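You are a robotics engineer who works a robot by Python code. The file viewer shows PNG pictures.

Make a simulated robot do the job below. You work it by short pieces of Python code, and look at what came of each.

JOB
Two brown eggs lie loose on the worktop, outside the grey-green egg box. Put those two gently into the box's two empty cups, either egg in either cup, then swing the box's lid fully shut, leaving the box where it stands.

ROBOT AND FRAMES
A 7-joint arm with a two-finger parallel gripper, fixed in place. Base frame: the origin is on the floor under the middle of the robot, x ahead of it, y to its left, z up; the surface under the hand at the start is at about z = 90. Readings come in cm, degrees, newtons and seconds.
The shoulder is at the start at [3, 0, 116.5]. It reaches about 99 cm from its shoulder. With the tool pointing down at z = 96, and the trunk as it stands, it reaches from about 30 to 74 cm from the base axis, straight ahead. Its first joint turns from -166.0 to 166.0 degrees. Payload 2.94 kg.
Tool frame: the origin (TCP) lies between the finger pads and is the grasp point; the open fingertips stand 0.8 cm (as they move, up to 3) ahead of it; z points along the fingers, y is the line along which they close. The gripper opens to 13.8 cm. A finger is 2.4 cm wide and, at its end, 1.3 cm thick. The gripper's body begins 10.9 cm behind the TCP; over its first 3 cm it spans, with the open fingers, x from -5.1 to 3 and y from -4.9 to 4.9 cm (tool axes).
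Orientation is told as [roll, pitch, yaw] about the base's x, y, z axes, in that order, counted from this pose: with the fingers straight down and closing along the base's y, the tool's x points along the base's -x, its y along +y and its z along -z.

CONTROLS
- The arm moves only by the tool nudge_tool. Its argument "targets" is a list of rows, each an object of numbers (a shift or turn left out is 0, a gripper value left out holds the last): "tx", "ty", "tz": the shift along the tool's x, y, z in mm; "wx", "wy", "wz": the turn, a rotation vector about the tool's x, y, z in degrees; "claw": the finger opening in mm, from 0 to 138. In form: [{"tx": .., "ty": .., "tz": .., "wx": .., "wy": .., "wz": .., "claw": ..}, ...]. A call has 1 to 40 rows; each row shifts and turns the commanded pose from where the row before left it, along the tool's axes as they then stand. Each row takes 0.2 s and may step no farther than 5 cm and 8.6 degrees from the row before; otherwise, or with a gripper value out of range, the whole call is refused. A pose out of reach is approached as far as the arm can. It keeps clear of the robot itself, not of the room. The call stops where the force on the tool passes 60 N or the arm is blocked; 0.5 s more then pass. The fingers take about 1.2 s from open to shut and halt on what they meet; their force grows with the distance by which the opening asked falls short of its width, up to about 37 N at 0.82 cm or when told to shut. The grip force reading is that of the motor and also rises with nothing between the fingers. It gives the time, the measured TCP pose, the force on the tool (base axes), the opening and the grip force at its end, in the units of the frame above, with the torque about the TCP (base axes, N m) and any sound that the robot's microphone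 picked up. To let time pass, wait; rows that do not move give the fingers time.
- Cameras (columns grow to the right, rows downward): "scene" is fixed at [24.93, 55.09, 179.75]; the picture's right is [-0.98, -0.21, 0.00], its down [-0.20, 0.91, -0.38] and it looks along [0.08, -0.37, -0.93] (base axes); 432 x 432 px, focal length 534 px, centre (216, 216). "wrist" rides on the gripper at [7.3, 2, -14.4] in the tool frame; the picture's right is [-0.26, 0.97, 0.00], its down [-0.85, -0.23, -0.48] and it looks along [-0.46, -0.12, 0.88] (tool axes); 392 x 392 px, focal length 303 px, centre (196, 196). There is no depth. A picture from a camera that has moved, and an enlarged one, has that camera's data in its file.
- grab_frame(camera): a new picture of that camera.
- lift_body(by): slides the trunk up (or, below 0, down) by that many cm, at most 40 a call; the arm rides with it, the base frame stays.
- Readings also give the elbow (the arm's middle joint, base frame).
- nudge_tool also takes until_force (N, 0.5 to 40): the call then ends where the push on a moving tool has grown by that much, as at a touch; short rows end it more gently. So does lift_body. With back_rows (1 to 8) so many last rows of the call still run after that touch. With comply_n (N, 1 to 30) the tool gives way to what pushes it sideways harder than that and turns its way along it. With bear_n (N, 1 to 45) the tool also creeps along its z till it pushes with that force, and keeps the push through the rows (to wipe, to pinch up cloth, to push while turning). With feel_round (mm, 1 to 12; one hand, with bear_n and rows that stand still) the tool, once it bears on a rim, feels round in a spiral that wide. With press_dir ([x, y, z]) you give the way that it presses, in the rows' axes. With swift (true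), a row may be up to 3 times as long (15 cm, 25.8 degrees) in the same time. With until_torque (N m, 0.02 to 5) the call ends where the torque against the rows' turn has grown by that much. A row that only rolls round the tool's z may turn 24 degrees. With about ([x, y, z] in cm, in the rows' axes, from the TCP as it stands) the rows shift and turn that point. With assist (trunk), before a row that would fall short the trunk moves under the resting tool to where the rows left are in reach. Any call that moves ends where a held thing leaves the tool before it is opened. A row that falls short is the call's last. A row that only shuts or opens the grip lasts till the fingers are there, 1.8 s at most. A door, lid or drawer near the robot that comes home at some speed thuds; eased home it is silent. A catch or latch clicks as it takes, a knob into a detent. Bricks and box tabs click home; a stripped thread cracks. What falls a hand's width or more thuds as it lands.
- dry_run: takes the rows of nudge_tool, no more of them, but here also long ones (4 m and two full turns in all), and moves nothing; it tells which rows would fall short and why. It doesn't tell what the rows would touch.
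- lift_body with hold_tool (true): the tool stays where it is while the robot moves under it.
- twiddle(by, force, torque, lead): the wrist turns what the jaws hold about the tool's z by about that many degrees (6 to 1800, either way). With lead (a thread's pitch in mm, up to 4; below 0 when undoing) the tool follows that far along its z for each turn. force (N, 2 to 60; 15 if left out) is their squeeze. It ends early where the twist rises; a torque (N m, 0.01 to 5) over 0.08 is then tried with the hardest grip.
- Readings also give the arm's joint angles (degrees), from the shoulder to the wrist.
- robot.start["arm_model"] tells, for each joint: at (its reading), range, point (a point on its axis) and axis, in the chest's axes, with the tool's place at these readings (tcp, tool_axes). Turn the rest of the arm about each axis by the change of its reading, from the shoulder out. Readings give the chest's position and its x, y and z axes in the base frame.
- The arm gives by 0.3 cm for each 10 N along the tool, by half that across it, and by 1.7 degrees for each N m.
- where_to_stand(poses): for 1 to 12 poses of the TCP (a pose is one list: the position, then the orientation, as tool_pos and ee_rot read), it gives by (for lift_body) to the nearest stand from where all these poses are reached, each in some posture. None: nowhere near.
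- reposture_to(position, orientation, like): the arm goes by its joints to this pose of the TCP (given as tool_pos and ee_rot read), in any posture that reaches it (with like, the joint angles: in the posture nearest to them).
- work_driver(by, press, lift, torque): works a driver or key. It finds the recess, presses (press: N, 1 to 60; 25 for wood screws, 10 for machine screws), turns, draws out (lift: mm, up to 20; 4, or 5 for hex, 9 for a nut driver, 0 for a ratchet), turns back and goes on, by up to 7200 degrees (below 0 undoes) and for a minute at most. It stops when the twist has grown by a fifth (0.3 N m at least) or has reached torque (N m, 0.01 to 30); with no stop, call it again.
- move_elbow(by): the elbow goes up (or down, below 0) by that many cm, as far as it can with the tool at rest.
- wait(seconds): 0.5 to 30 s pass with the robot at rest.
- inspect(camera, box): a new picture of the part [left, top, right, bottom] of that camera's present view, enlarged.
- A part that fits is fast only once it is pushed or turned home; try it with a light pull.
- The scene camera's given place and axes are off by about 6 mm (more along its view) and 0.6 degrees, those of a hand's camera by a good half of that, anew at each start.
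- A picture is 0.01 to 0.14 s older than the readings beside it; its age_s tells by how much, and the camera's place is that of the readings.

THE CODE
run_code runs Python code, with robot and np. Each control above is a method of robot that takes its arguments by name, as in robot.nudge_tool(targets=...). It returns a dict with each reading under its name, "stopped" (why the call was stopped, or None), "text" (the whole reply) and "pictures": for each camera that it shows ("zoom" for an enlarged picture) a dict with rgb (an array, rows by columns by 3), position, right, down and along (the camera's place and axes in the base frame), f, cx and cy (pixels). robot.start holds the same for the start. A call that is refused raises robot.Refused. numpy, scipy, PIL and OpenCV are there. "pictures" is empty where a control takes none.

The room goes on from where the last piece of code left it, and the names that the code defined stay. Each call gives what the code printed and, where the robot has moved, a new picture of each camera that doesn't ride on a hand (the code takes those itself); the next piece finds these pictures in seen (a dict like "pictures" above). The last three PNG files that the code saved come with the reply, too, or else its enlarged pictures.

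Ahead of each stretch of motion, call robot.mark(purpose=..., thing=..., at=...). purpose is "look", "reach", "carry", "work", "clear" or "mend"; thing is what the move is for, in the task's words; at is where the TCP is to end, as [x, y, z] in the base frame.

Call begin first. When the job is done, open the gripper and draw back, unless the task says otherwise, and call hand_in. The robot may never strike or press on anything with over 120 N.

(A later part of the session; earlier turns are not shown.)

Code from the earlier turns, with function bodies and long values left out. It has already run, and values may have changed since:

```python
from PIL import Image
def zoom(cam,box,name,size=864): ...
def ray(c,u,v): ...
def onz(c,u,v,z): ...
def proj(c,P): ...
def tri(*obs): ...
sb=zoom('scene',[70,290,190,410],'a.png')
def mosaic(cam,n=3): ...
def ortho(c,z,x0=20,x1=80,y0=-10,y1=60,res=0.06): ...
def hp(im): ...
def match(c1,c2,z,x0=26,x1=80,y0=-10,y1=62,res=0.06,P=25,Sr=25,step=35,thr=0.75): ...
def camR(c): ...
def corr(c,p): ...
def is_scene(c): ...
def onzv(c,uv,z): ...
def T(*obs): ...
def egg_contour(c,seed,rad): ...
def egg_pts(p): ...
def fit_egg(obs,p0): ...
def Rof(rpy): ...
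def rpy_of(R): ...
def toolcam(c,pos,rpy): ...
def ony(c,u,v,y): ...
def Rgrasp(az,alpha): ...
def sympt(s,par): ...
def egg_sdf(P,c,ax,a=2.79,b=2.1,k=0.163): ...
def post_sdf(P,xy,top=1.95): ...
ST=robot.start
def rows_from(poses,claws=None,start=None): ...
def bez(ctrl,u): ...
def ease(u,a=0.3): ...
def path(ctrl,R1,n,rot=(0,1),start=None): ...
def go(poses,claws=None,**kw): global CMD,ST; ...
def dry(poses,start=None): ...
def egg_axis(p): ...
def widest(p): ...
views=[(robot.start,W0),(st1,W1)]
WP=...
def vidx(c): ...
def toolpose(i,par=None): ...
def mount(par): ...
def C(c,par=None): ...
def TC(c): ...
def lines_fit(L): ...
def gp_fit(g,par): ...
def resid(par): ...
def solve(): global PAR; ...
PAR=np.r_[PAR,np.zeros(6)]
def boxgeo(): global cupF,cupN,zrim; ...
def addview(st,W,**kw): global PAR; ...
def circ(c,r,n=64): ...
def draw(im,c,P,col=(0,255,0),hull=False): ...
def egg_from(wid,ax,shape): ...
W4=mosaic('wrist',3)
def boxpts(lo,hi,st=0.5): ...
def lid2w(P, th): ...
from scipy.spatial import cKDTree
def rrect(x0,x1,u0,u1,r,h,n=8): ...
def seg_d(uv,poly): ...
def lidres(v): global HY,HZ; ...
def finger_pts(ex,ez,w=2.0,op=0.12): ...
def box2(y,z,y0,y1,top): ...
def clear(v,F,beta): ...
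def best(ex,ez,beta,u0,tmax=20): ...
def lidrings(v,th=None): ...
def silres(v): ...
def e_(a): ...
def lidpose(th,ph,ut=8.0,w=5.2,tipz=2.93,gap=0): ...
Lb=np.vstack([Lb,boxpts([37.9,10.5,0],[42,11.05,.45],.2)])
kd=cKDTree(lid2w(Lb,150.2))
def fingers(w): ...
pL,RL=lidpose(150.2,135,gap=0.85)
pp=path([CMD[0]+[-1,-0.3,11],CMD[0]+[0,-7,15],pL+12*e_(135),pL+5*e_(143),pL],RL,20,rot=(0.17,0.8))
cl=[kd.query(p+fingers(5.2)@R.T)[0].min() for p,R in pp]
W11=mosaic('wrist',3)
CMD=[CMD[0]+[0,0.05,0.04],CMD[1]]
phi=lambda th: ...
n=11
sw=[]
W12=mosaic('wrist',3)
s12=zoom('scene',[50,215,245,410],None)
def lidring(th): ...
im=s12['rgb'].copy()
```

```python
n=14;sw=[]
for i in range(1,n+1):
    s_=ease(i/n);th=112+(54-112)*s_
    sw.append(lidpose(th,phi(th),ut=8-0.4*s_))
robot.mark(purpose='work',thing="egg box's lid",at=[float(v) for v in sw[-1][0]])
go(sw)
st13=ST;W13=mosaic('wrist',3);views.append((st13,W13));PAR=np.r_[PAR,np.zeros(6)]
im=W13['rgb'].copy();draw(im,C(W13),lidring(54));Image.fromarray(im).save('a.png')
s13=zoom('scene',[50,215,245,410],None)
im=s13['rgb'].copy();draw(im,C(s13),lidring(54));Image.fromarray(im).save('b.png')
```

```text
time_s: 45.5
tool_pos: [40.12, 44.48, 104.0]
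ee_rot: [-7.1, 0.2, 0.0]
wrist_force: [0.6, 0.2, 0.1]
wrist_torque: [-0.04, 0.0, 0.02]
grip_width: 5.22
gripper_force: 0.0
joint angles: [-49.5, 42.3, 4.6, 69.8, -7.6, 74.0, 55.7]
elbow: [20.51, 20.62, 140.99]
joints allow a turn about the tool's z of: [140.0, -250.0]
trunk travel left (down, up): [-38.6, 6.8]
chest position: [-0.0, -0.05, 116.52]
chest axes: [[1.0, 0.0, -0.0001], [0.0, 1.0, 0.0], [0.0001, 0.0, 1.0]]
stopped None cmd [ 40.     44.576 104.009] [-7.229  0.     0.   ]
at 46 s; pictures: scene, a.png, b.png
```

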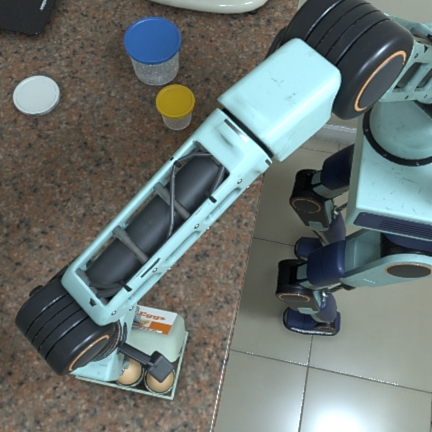

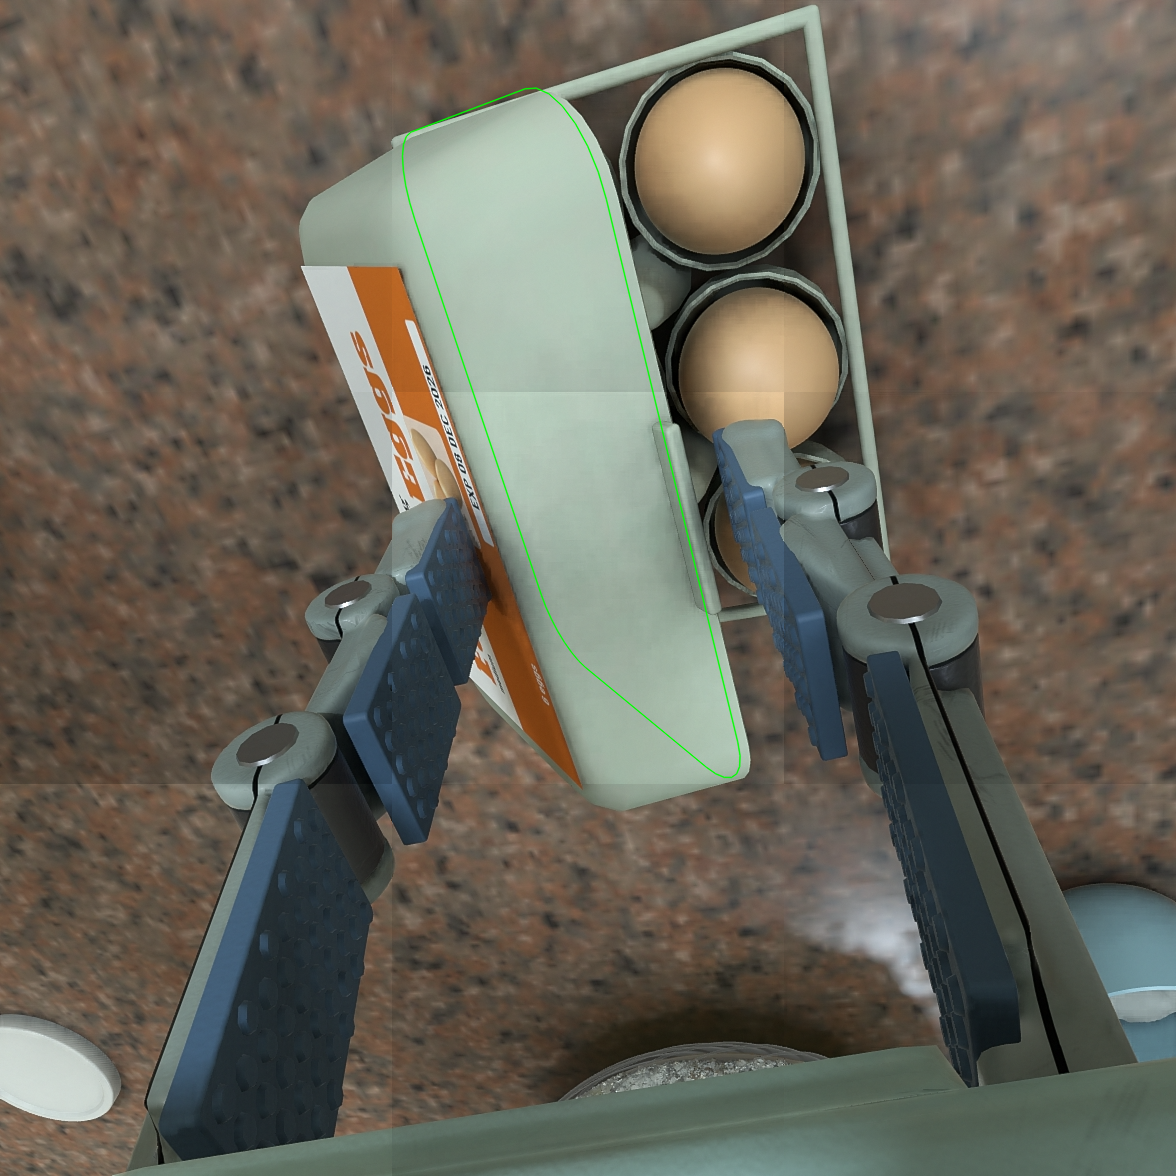

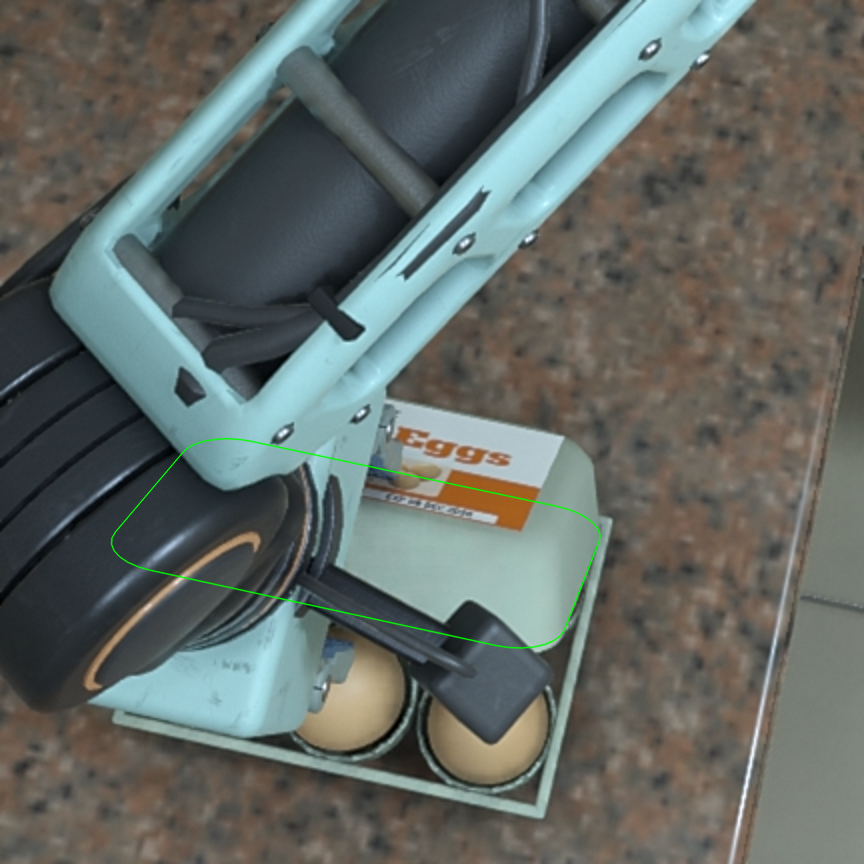

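```python
phi2=lambda th: np.interp(th,[0,28,54],[75,73,82.8])
n=8;sw=[]
for i in range(1,n+1):
    s_=ease(i/n);th=54+(30-54)*s_
    sw.append(lidpose(th,phi2(th),ut=7.6-0.3*s_,w=5.2+0.4*min(1,max(0,(i-2)/2))))
rest=[lidpose(th,phi2(th),ut=7.3,w=5.6) for th in (20,10,0,-3)]
dry(sw+rest)
assert 'every row is in reach' in robot.dry_run(targets=rows_from(sw+rest))['text']
robot.mark(purpose='work',thing="egg box's lid",at=[float(v) for v in rest[2][0]])
go(sw,[None,None,56]+[None]*5)
st14=ST;W14=mosaic('wrist',3);views.append((st14,W14));PAR=np.r_[PAR,np.zeros(6)]
im=W14['rgb'].copy();draw(im,C(W14),lidring(30));Image.fromarray(im).save('a.png')
```

```text
max step 14.015895477117402 1.6153846153846283
every row is in reach
time_s: 47.6
tool_pos: [40.06, 47.89, 101.75]
ee_rot: [-16.3, -0.2, 0.0]
wrist_force: [-0.4, -0.6, -1.0]
wrist_torque: [0.0, -0.03, -0.01]
grip_width: 5.61
gripper_force: 0.1
joint angles: [-55.3, 56.8, 2.5, 47.8, -11.1, 89.2, 58.3]
elbow: [21.18, 26.54, 133.65]
joints allow a turn about the tool's z of: [120.0, -240.0]
trunk travel left (down, up): [-38.6, 6.8]
chest position: [0.01, -0.03, 116.53]
chest axes: [[1.0, 0.0, -0.0002], [0.0, 1.0, -0.0003], [0.0002, 0.0003, 1.0]]
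heard: click
stopped None cmd [ 40.     47.98  101.851] [-16.246   0.      0.   ]
at 48 s; pictures: scene, a.png
```

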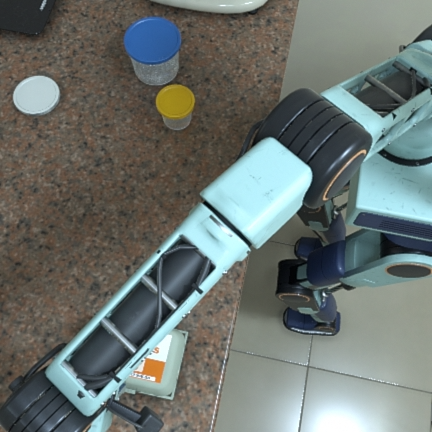

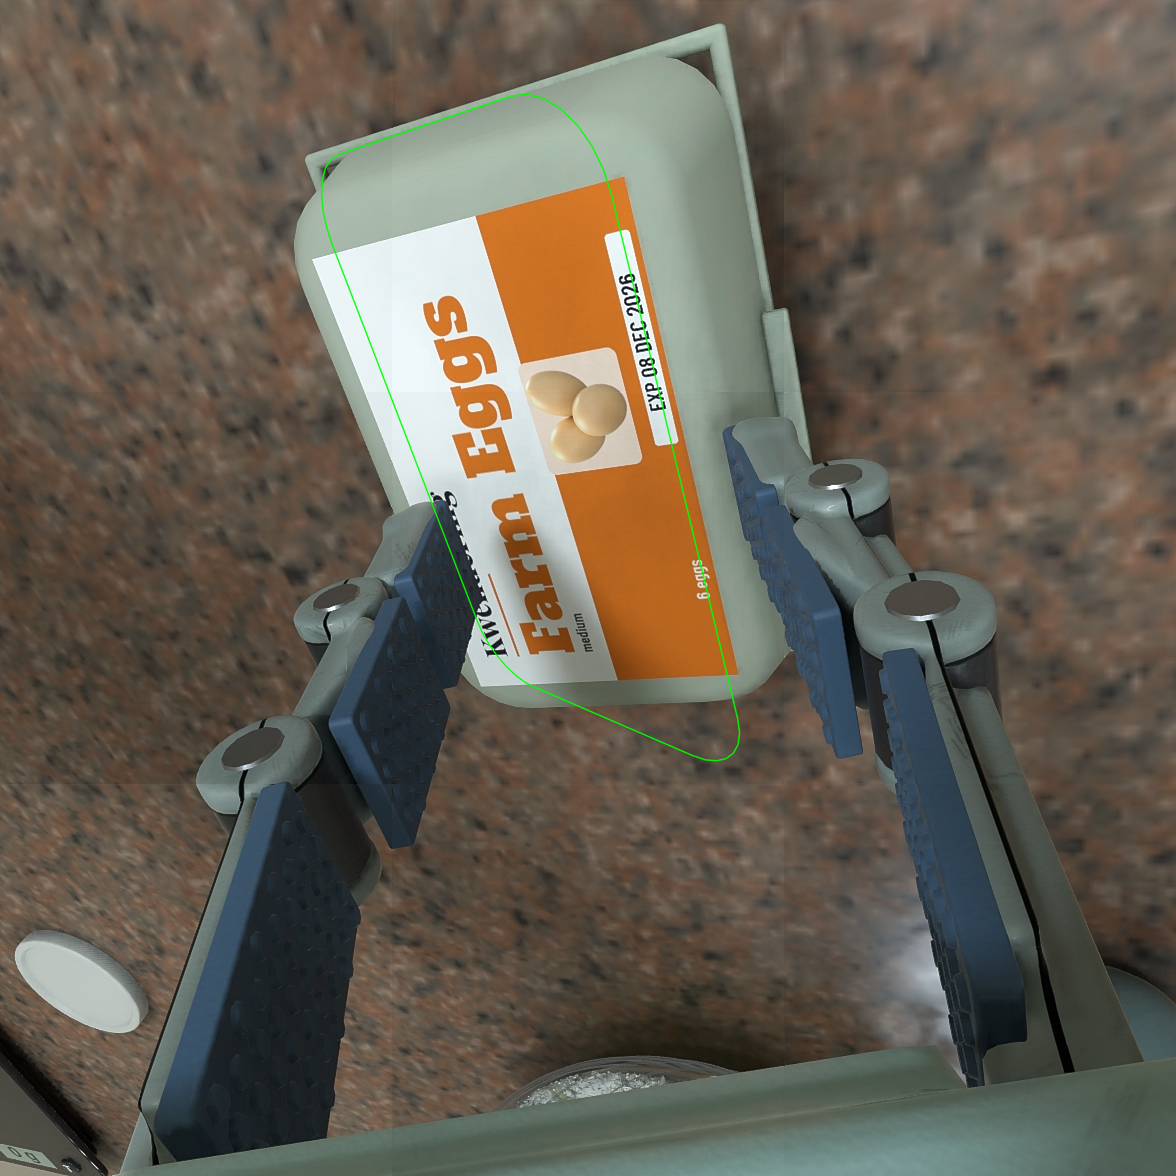

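```python
WP[3].append((W14,(306,157)))
WP.append([(sb,(740,789)),(W14,(723,23)),(W13,(817,5)),(W4,(643,33))])
solve()
print([T(*[(c,*uv) for c,uv in w]) for w in (WP[3],WP[-1])])
wz=zoom('wrist',[190,0,290,100],None,900)
wz2=zoom('wrist',[215,80,285,150],None,900)
im=wz['rgb'].copy()
for th,col in((0,(0,255,0)),(4,(255,0,0))): draw(im,C(wz),lidring(th),col)
Image.fromarray(im).save('a.png')
im=wz2['rgb'].copy()
tabr=np.array([[37.97,10.45,.4],[37.97,10.98,.4],[41.95,10.98,.4],[41.95,10.45,.4]])
for th,col in((0,(0,255,0)),(4,(255,0,0))): draw(im,C(wz2),lid2w(tabr,th),col)
Image.fromarray(im).save('b.png')
s14=zoom('scene',[110,315,200,405],'c.png',900)
```

```text
[ 0.07  -0.702  0.359  0.492  0.406  0.242 -0.073 -0.119  0.051 -0.174 -0.391 -0.104 89.933] 
sd [0.075 0.055 0.113 0.03  0.043 0.055 0.017 0.031 0.051 0.045 0.041 0.059 0.047] 
 [[ 0.079 -0.018 -0.01   0.018 -0.051  0.065]
 [-0.057  0.039  0.003  0.026 -0.029  0.009]
 [-0.03  -0.045 -0.068  0.03   0.044 -0.087]
 [ 0.001 -0.049 -0.01   0.018 -0.029  0.058]
 [-0.007  0.053  0.023 -0.03   0.04  -0.052]
 [-0.082  0.091  0.029  0.062 -0.11   0.124]
 [ 0.002  0.063 -0.047  0.113 -0.021 -0.045]
 [ 0.019 -0.077 -0.041 -0.01  -0.074 -0.109]
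 [-0.045  0.    -0.047  0.055 -0.066 -0.041]
 [-0.083 -0.08   0.019 -0.036 -0.076 -0.07 ]
 [ 0.051 -0.03   0.065 -0.081 -0.042  0.031]] cost 142.4594663336383
[(array([32.21, 39.88, 93.31]), array([0.05, 0.02, 0.01, 0.02])), (array([32.21, 50.33, 93.1 ]), array([0.01, 0.02, 0.02, 0.01]))]
at 48 s; pictures: a.png, b.png, c.png
```

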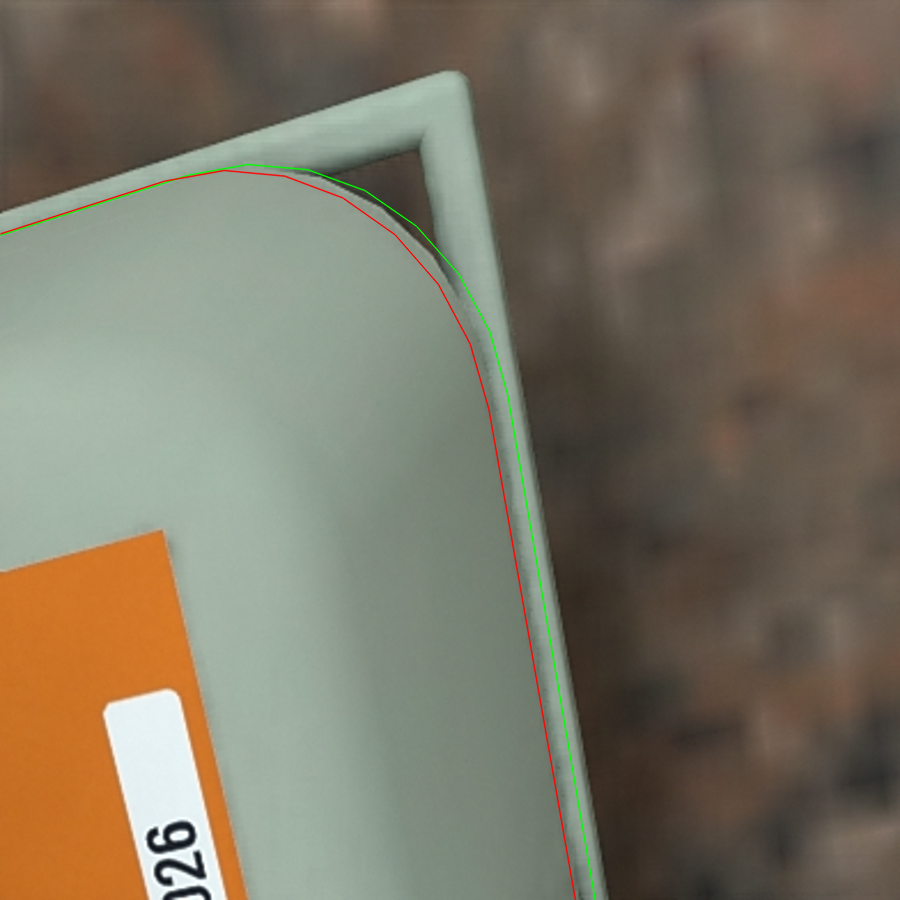

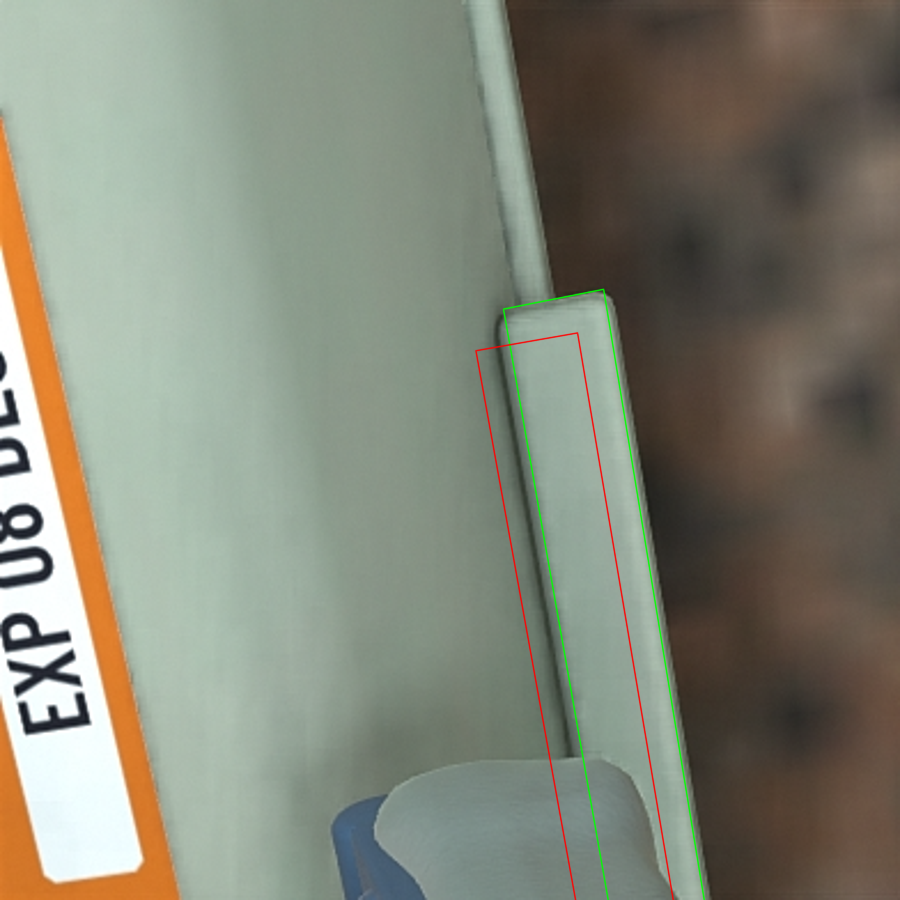

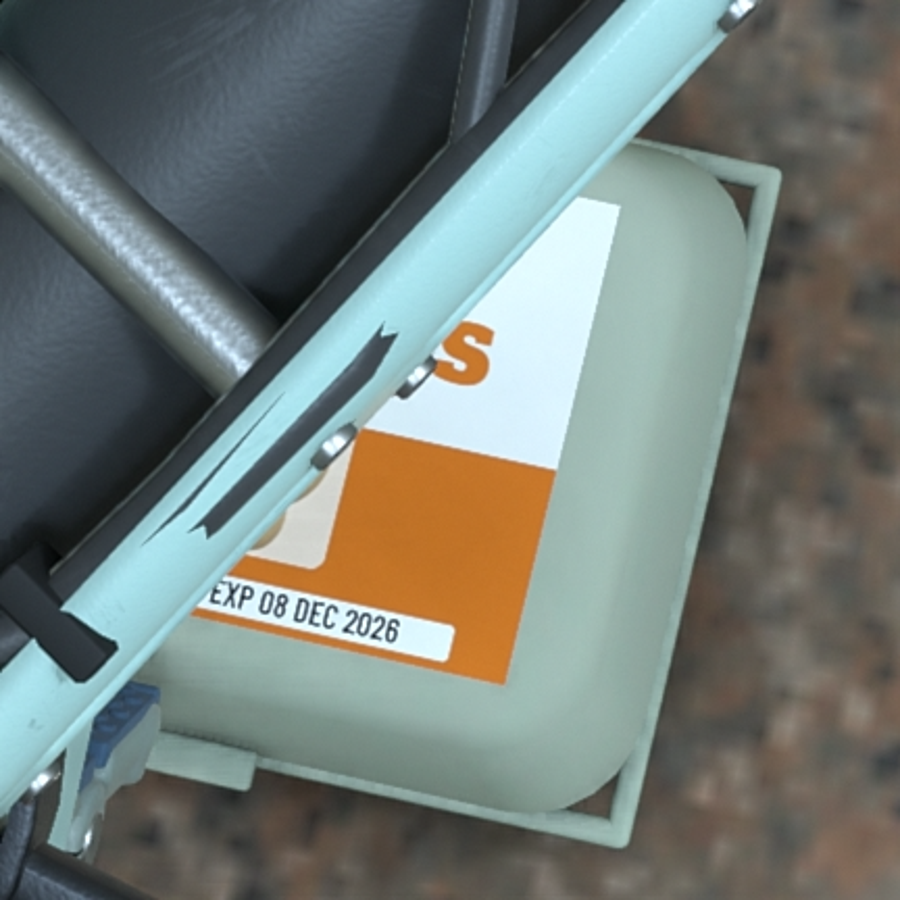

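```python
a_,ra=T((s14,620,206),(W14,312,260));b_,rb=T((s14,506,684),(wz,163,529))
ang=np.degrees(np.arctan2(b_[2]-a_[2],b_[1]-a_[1]));print(a_,ra,b_,rb,'lid angle',ang)
if abs(ang)<2:
    end=np.array([39.,30,117])
    robot.mark(purpose='clear',thing='egg box',at=[float(v) for v in end])
    go(path([CMD[0]+[0,-1,8],end+[0,7,-2],end],Rof([0,0,0]),12),[56+(138-56)*min(1,i/9) for i in range(12)])
    sF=zoom('scene',[70,290,190,410],'a.png')
    WF=mosaic('wrist',3);Image.fromarray(WF['rgb']).save('b.png')
```

```text
[34.18 41.51 97.05] [0.01 0.01] [34.18 48.68 97.04] [0. 0.] lid angle -0.07991037986430984
time_s: 50.3
tool_pos: [38.94, 29.83, 117.05]
ee_rot: [0.0, 0.1, -0.1]
wrist_force: [-0.2, 0.8, -0.4]
wrist_torque: [0.01, 0.02, -0.03]
grip_width: 13.74
gripper_force: 0.1
joint angles: [-36.9, 14.2, 3.3, 91.9, -0.7, 74.0, 40.3]
elbow: [12.82, 7.47, 150.32]
joints allow a turn about the tool's z of: [140.0, -220.0]
trunk travel left (down, up): [-38.6, 6.8]
chest position: [-0.0, -0.05, 116.53]
chest axes: [[1.0, 0.0, 0.0], [0.0, 1.0, 0.0], [0.0, 0.0, 1.0]]
stopped None cmd [ 39.  30. 117.] [0. 0. 0.]
at 50 s; pictures: scene, a.png, b.png
```

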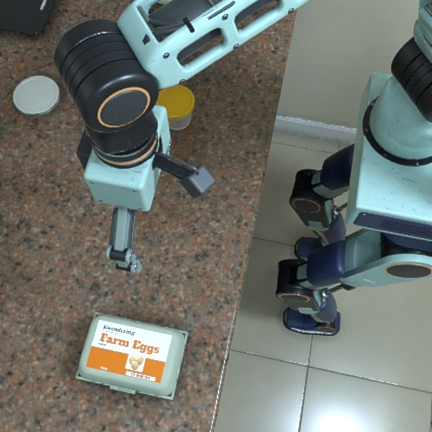

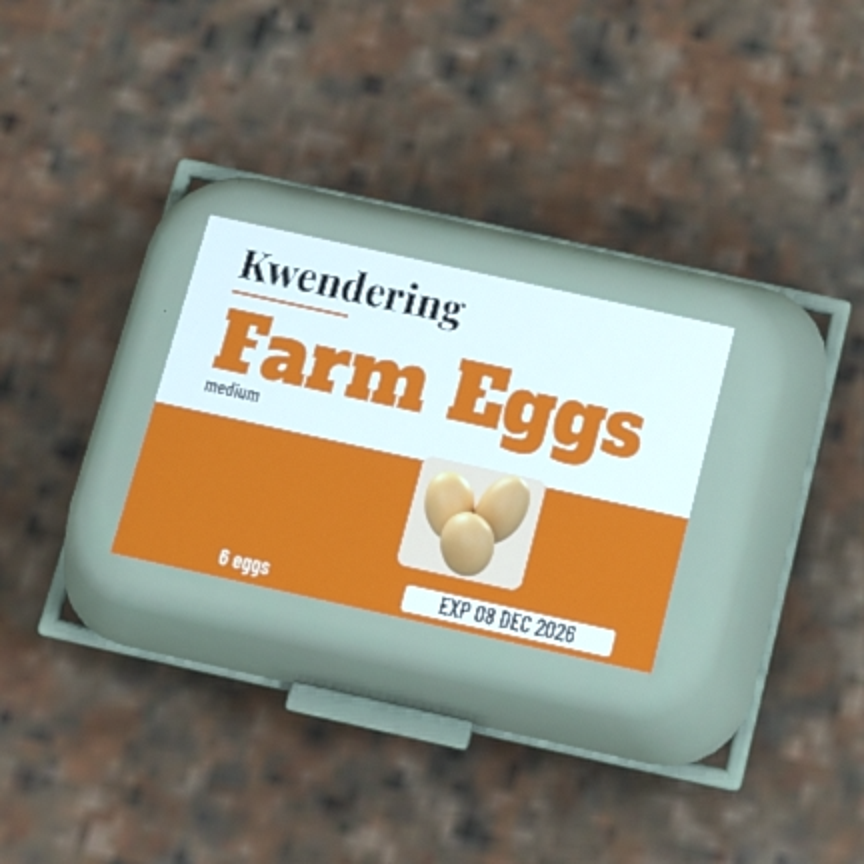

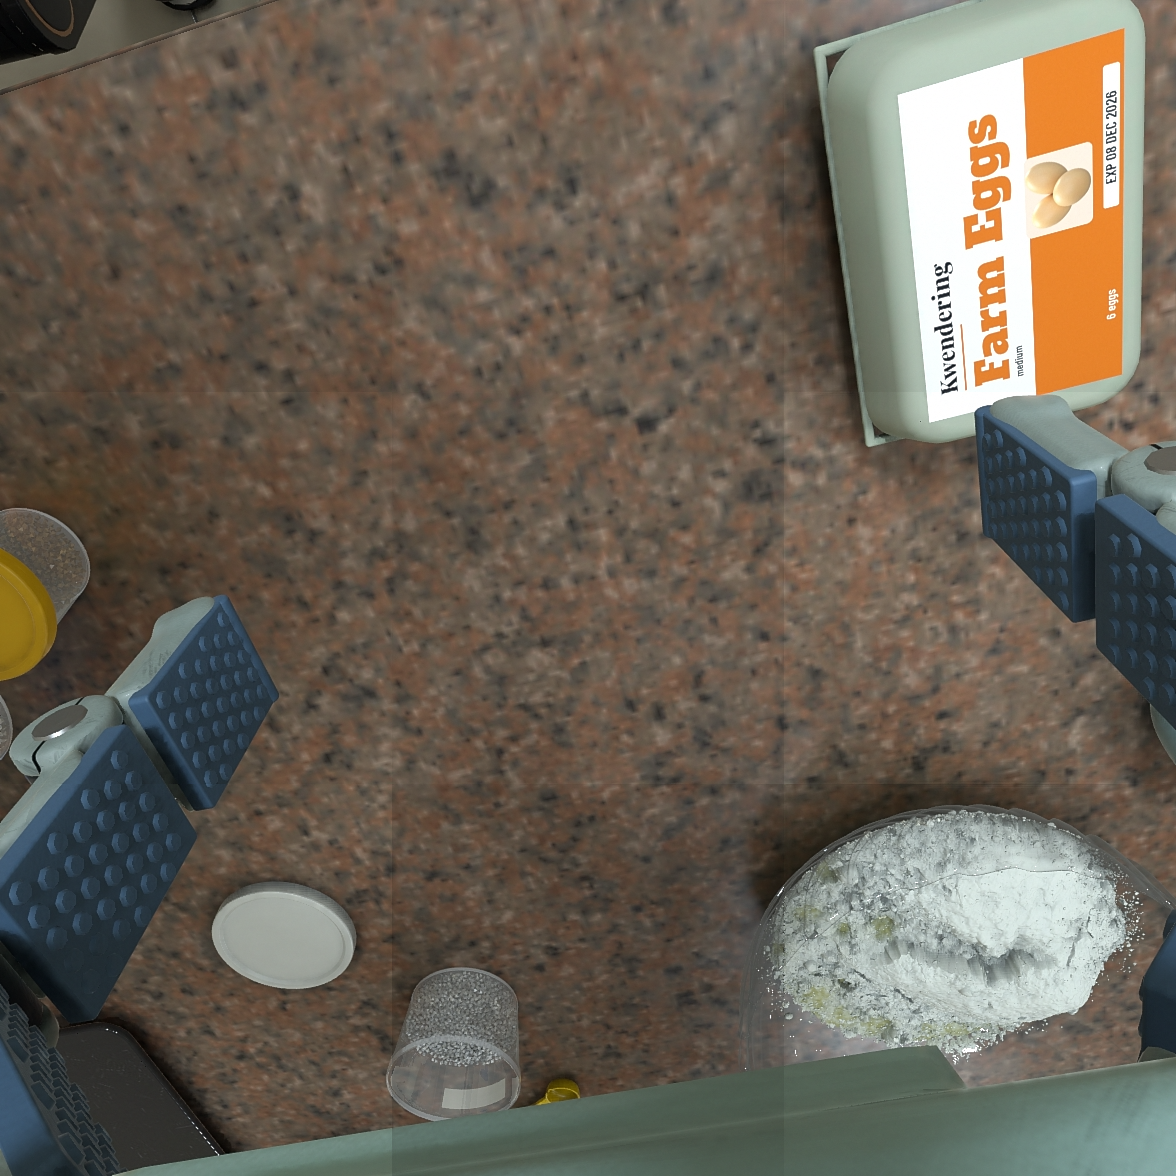

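Request:
hand_in()

```text
Handed in.
```

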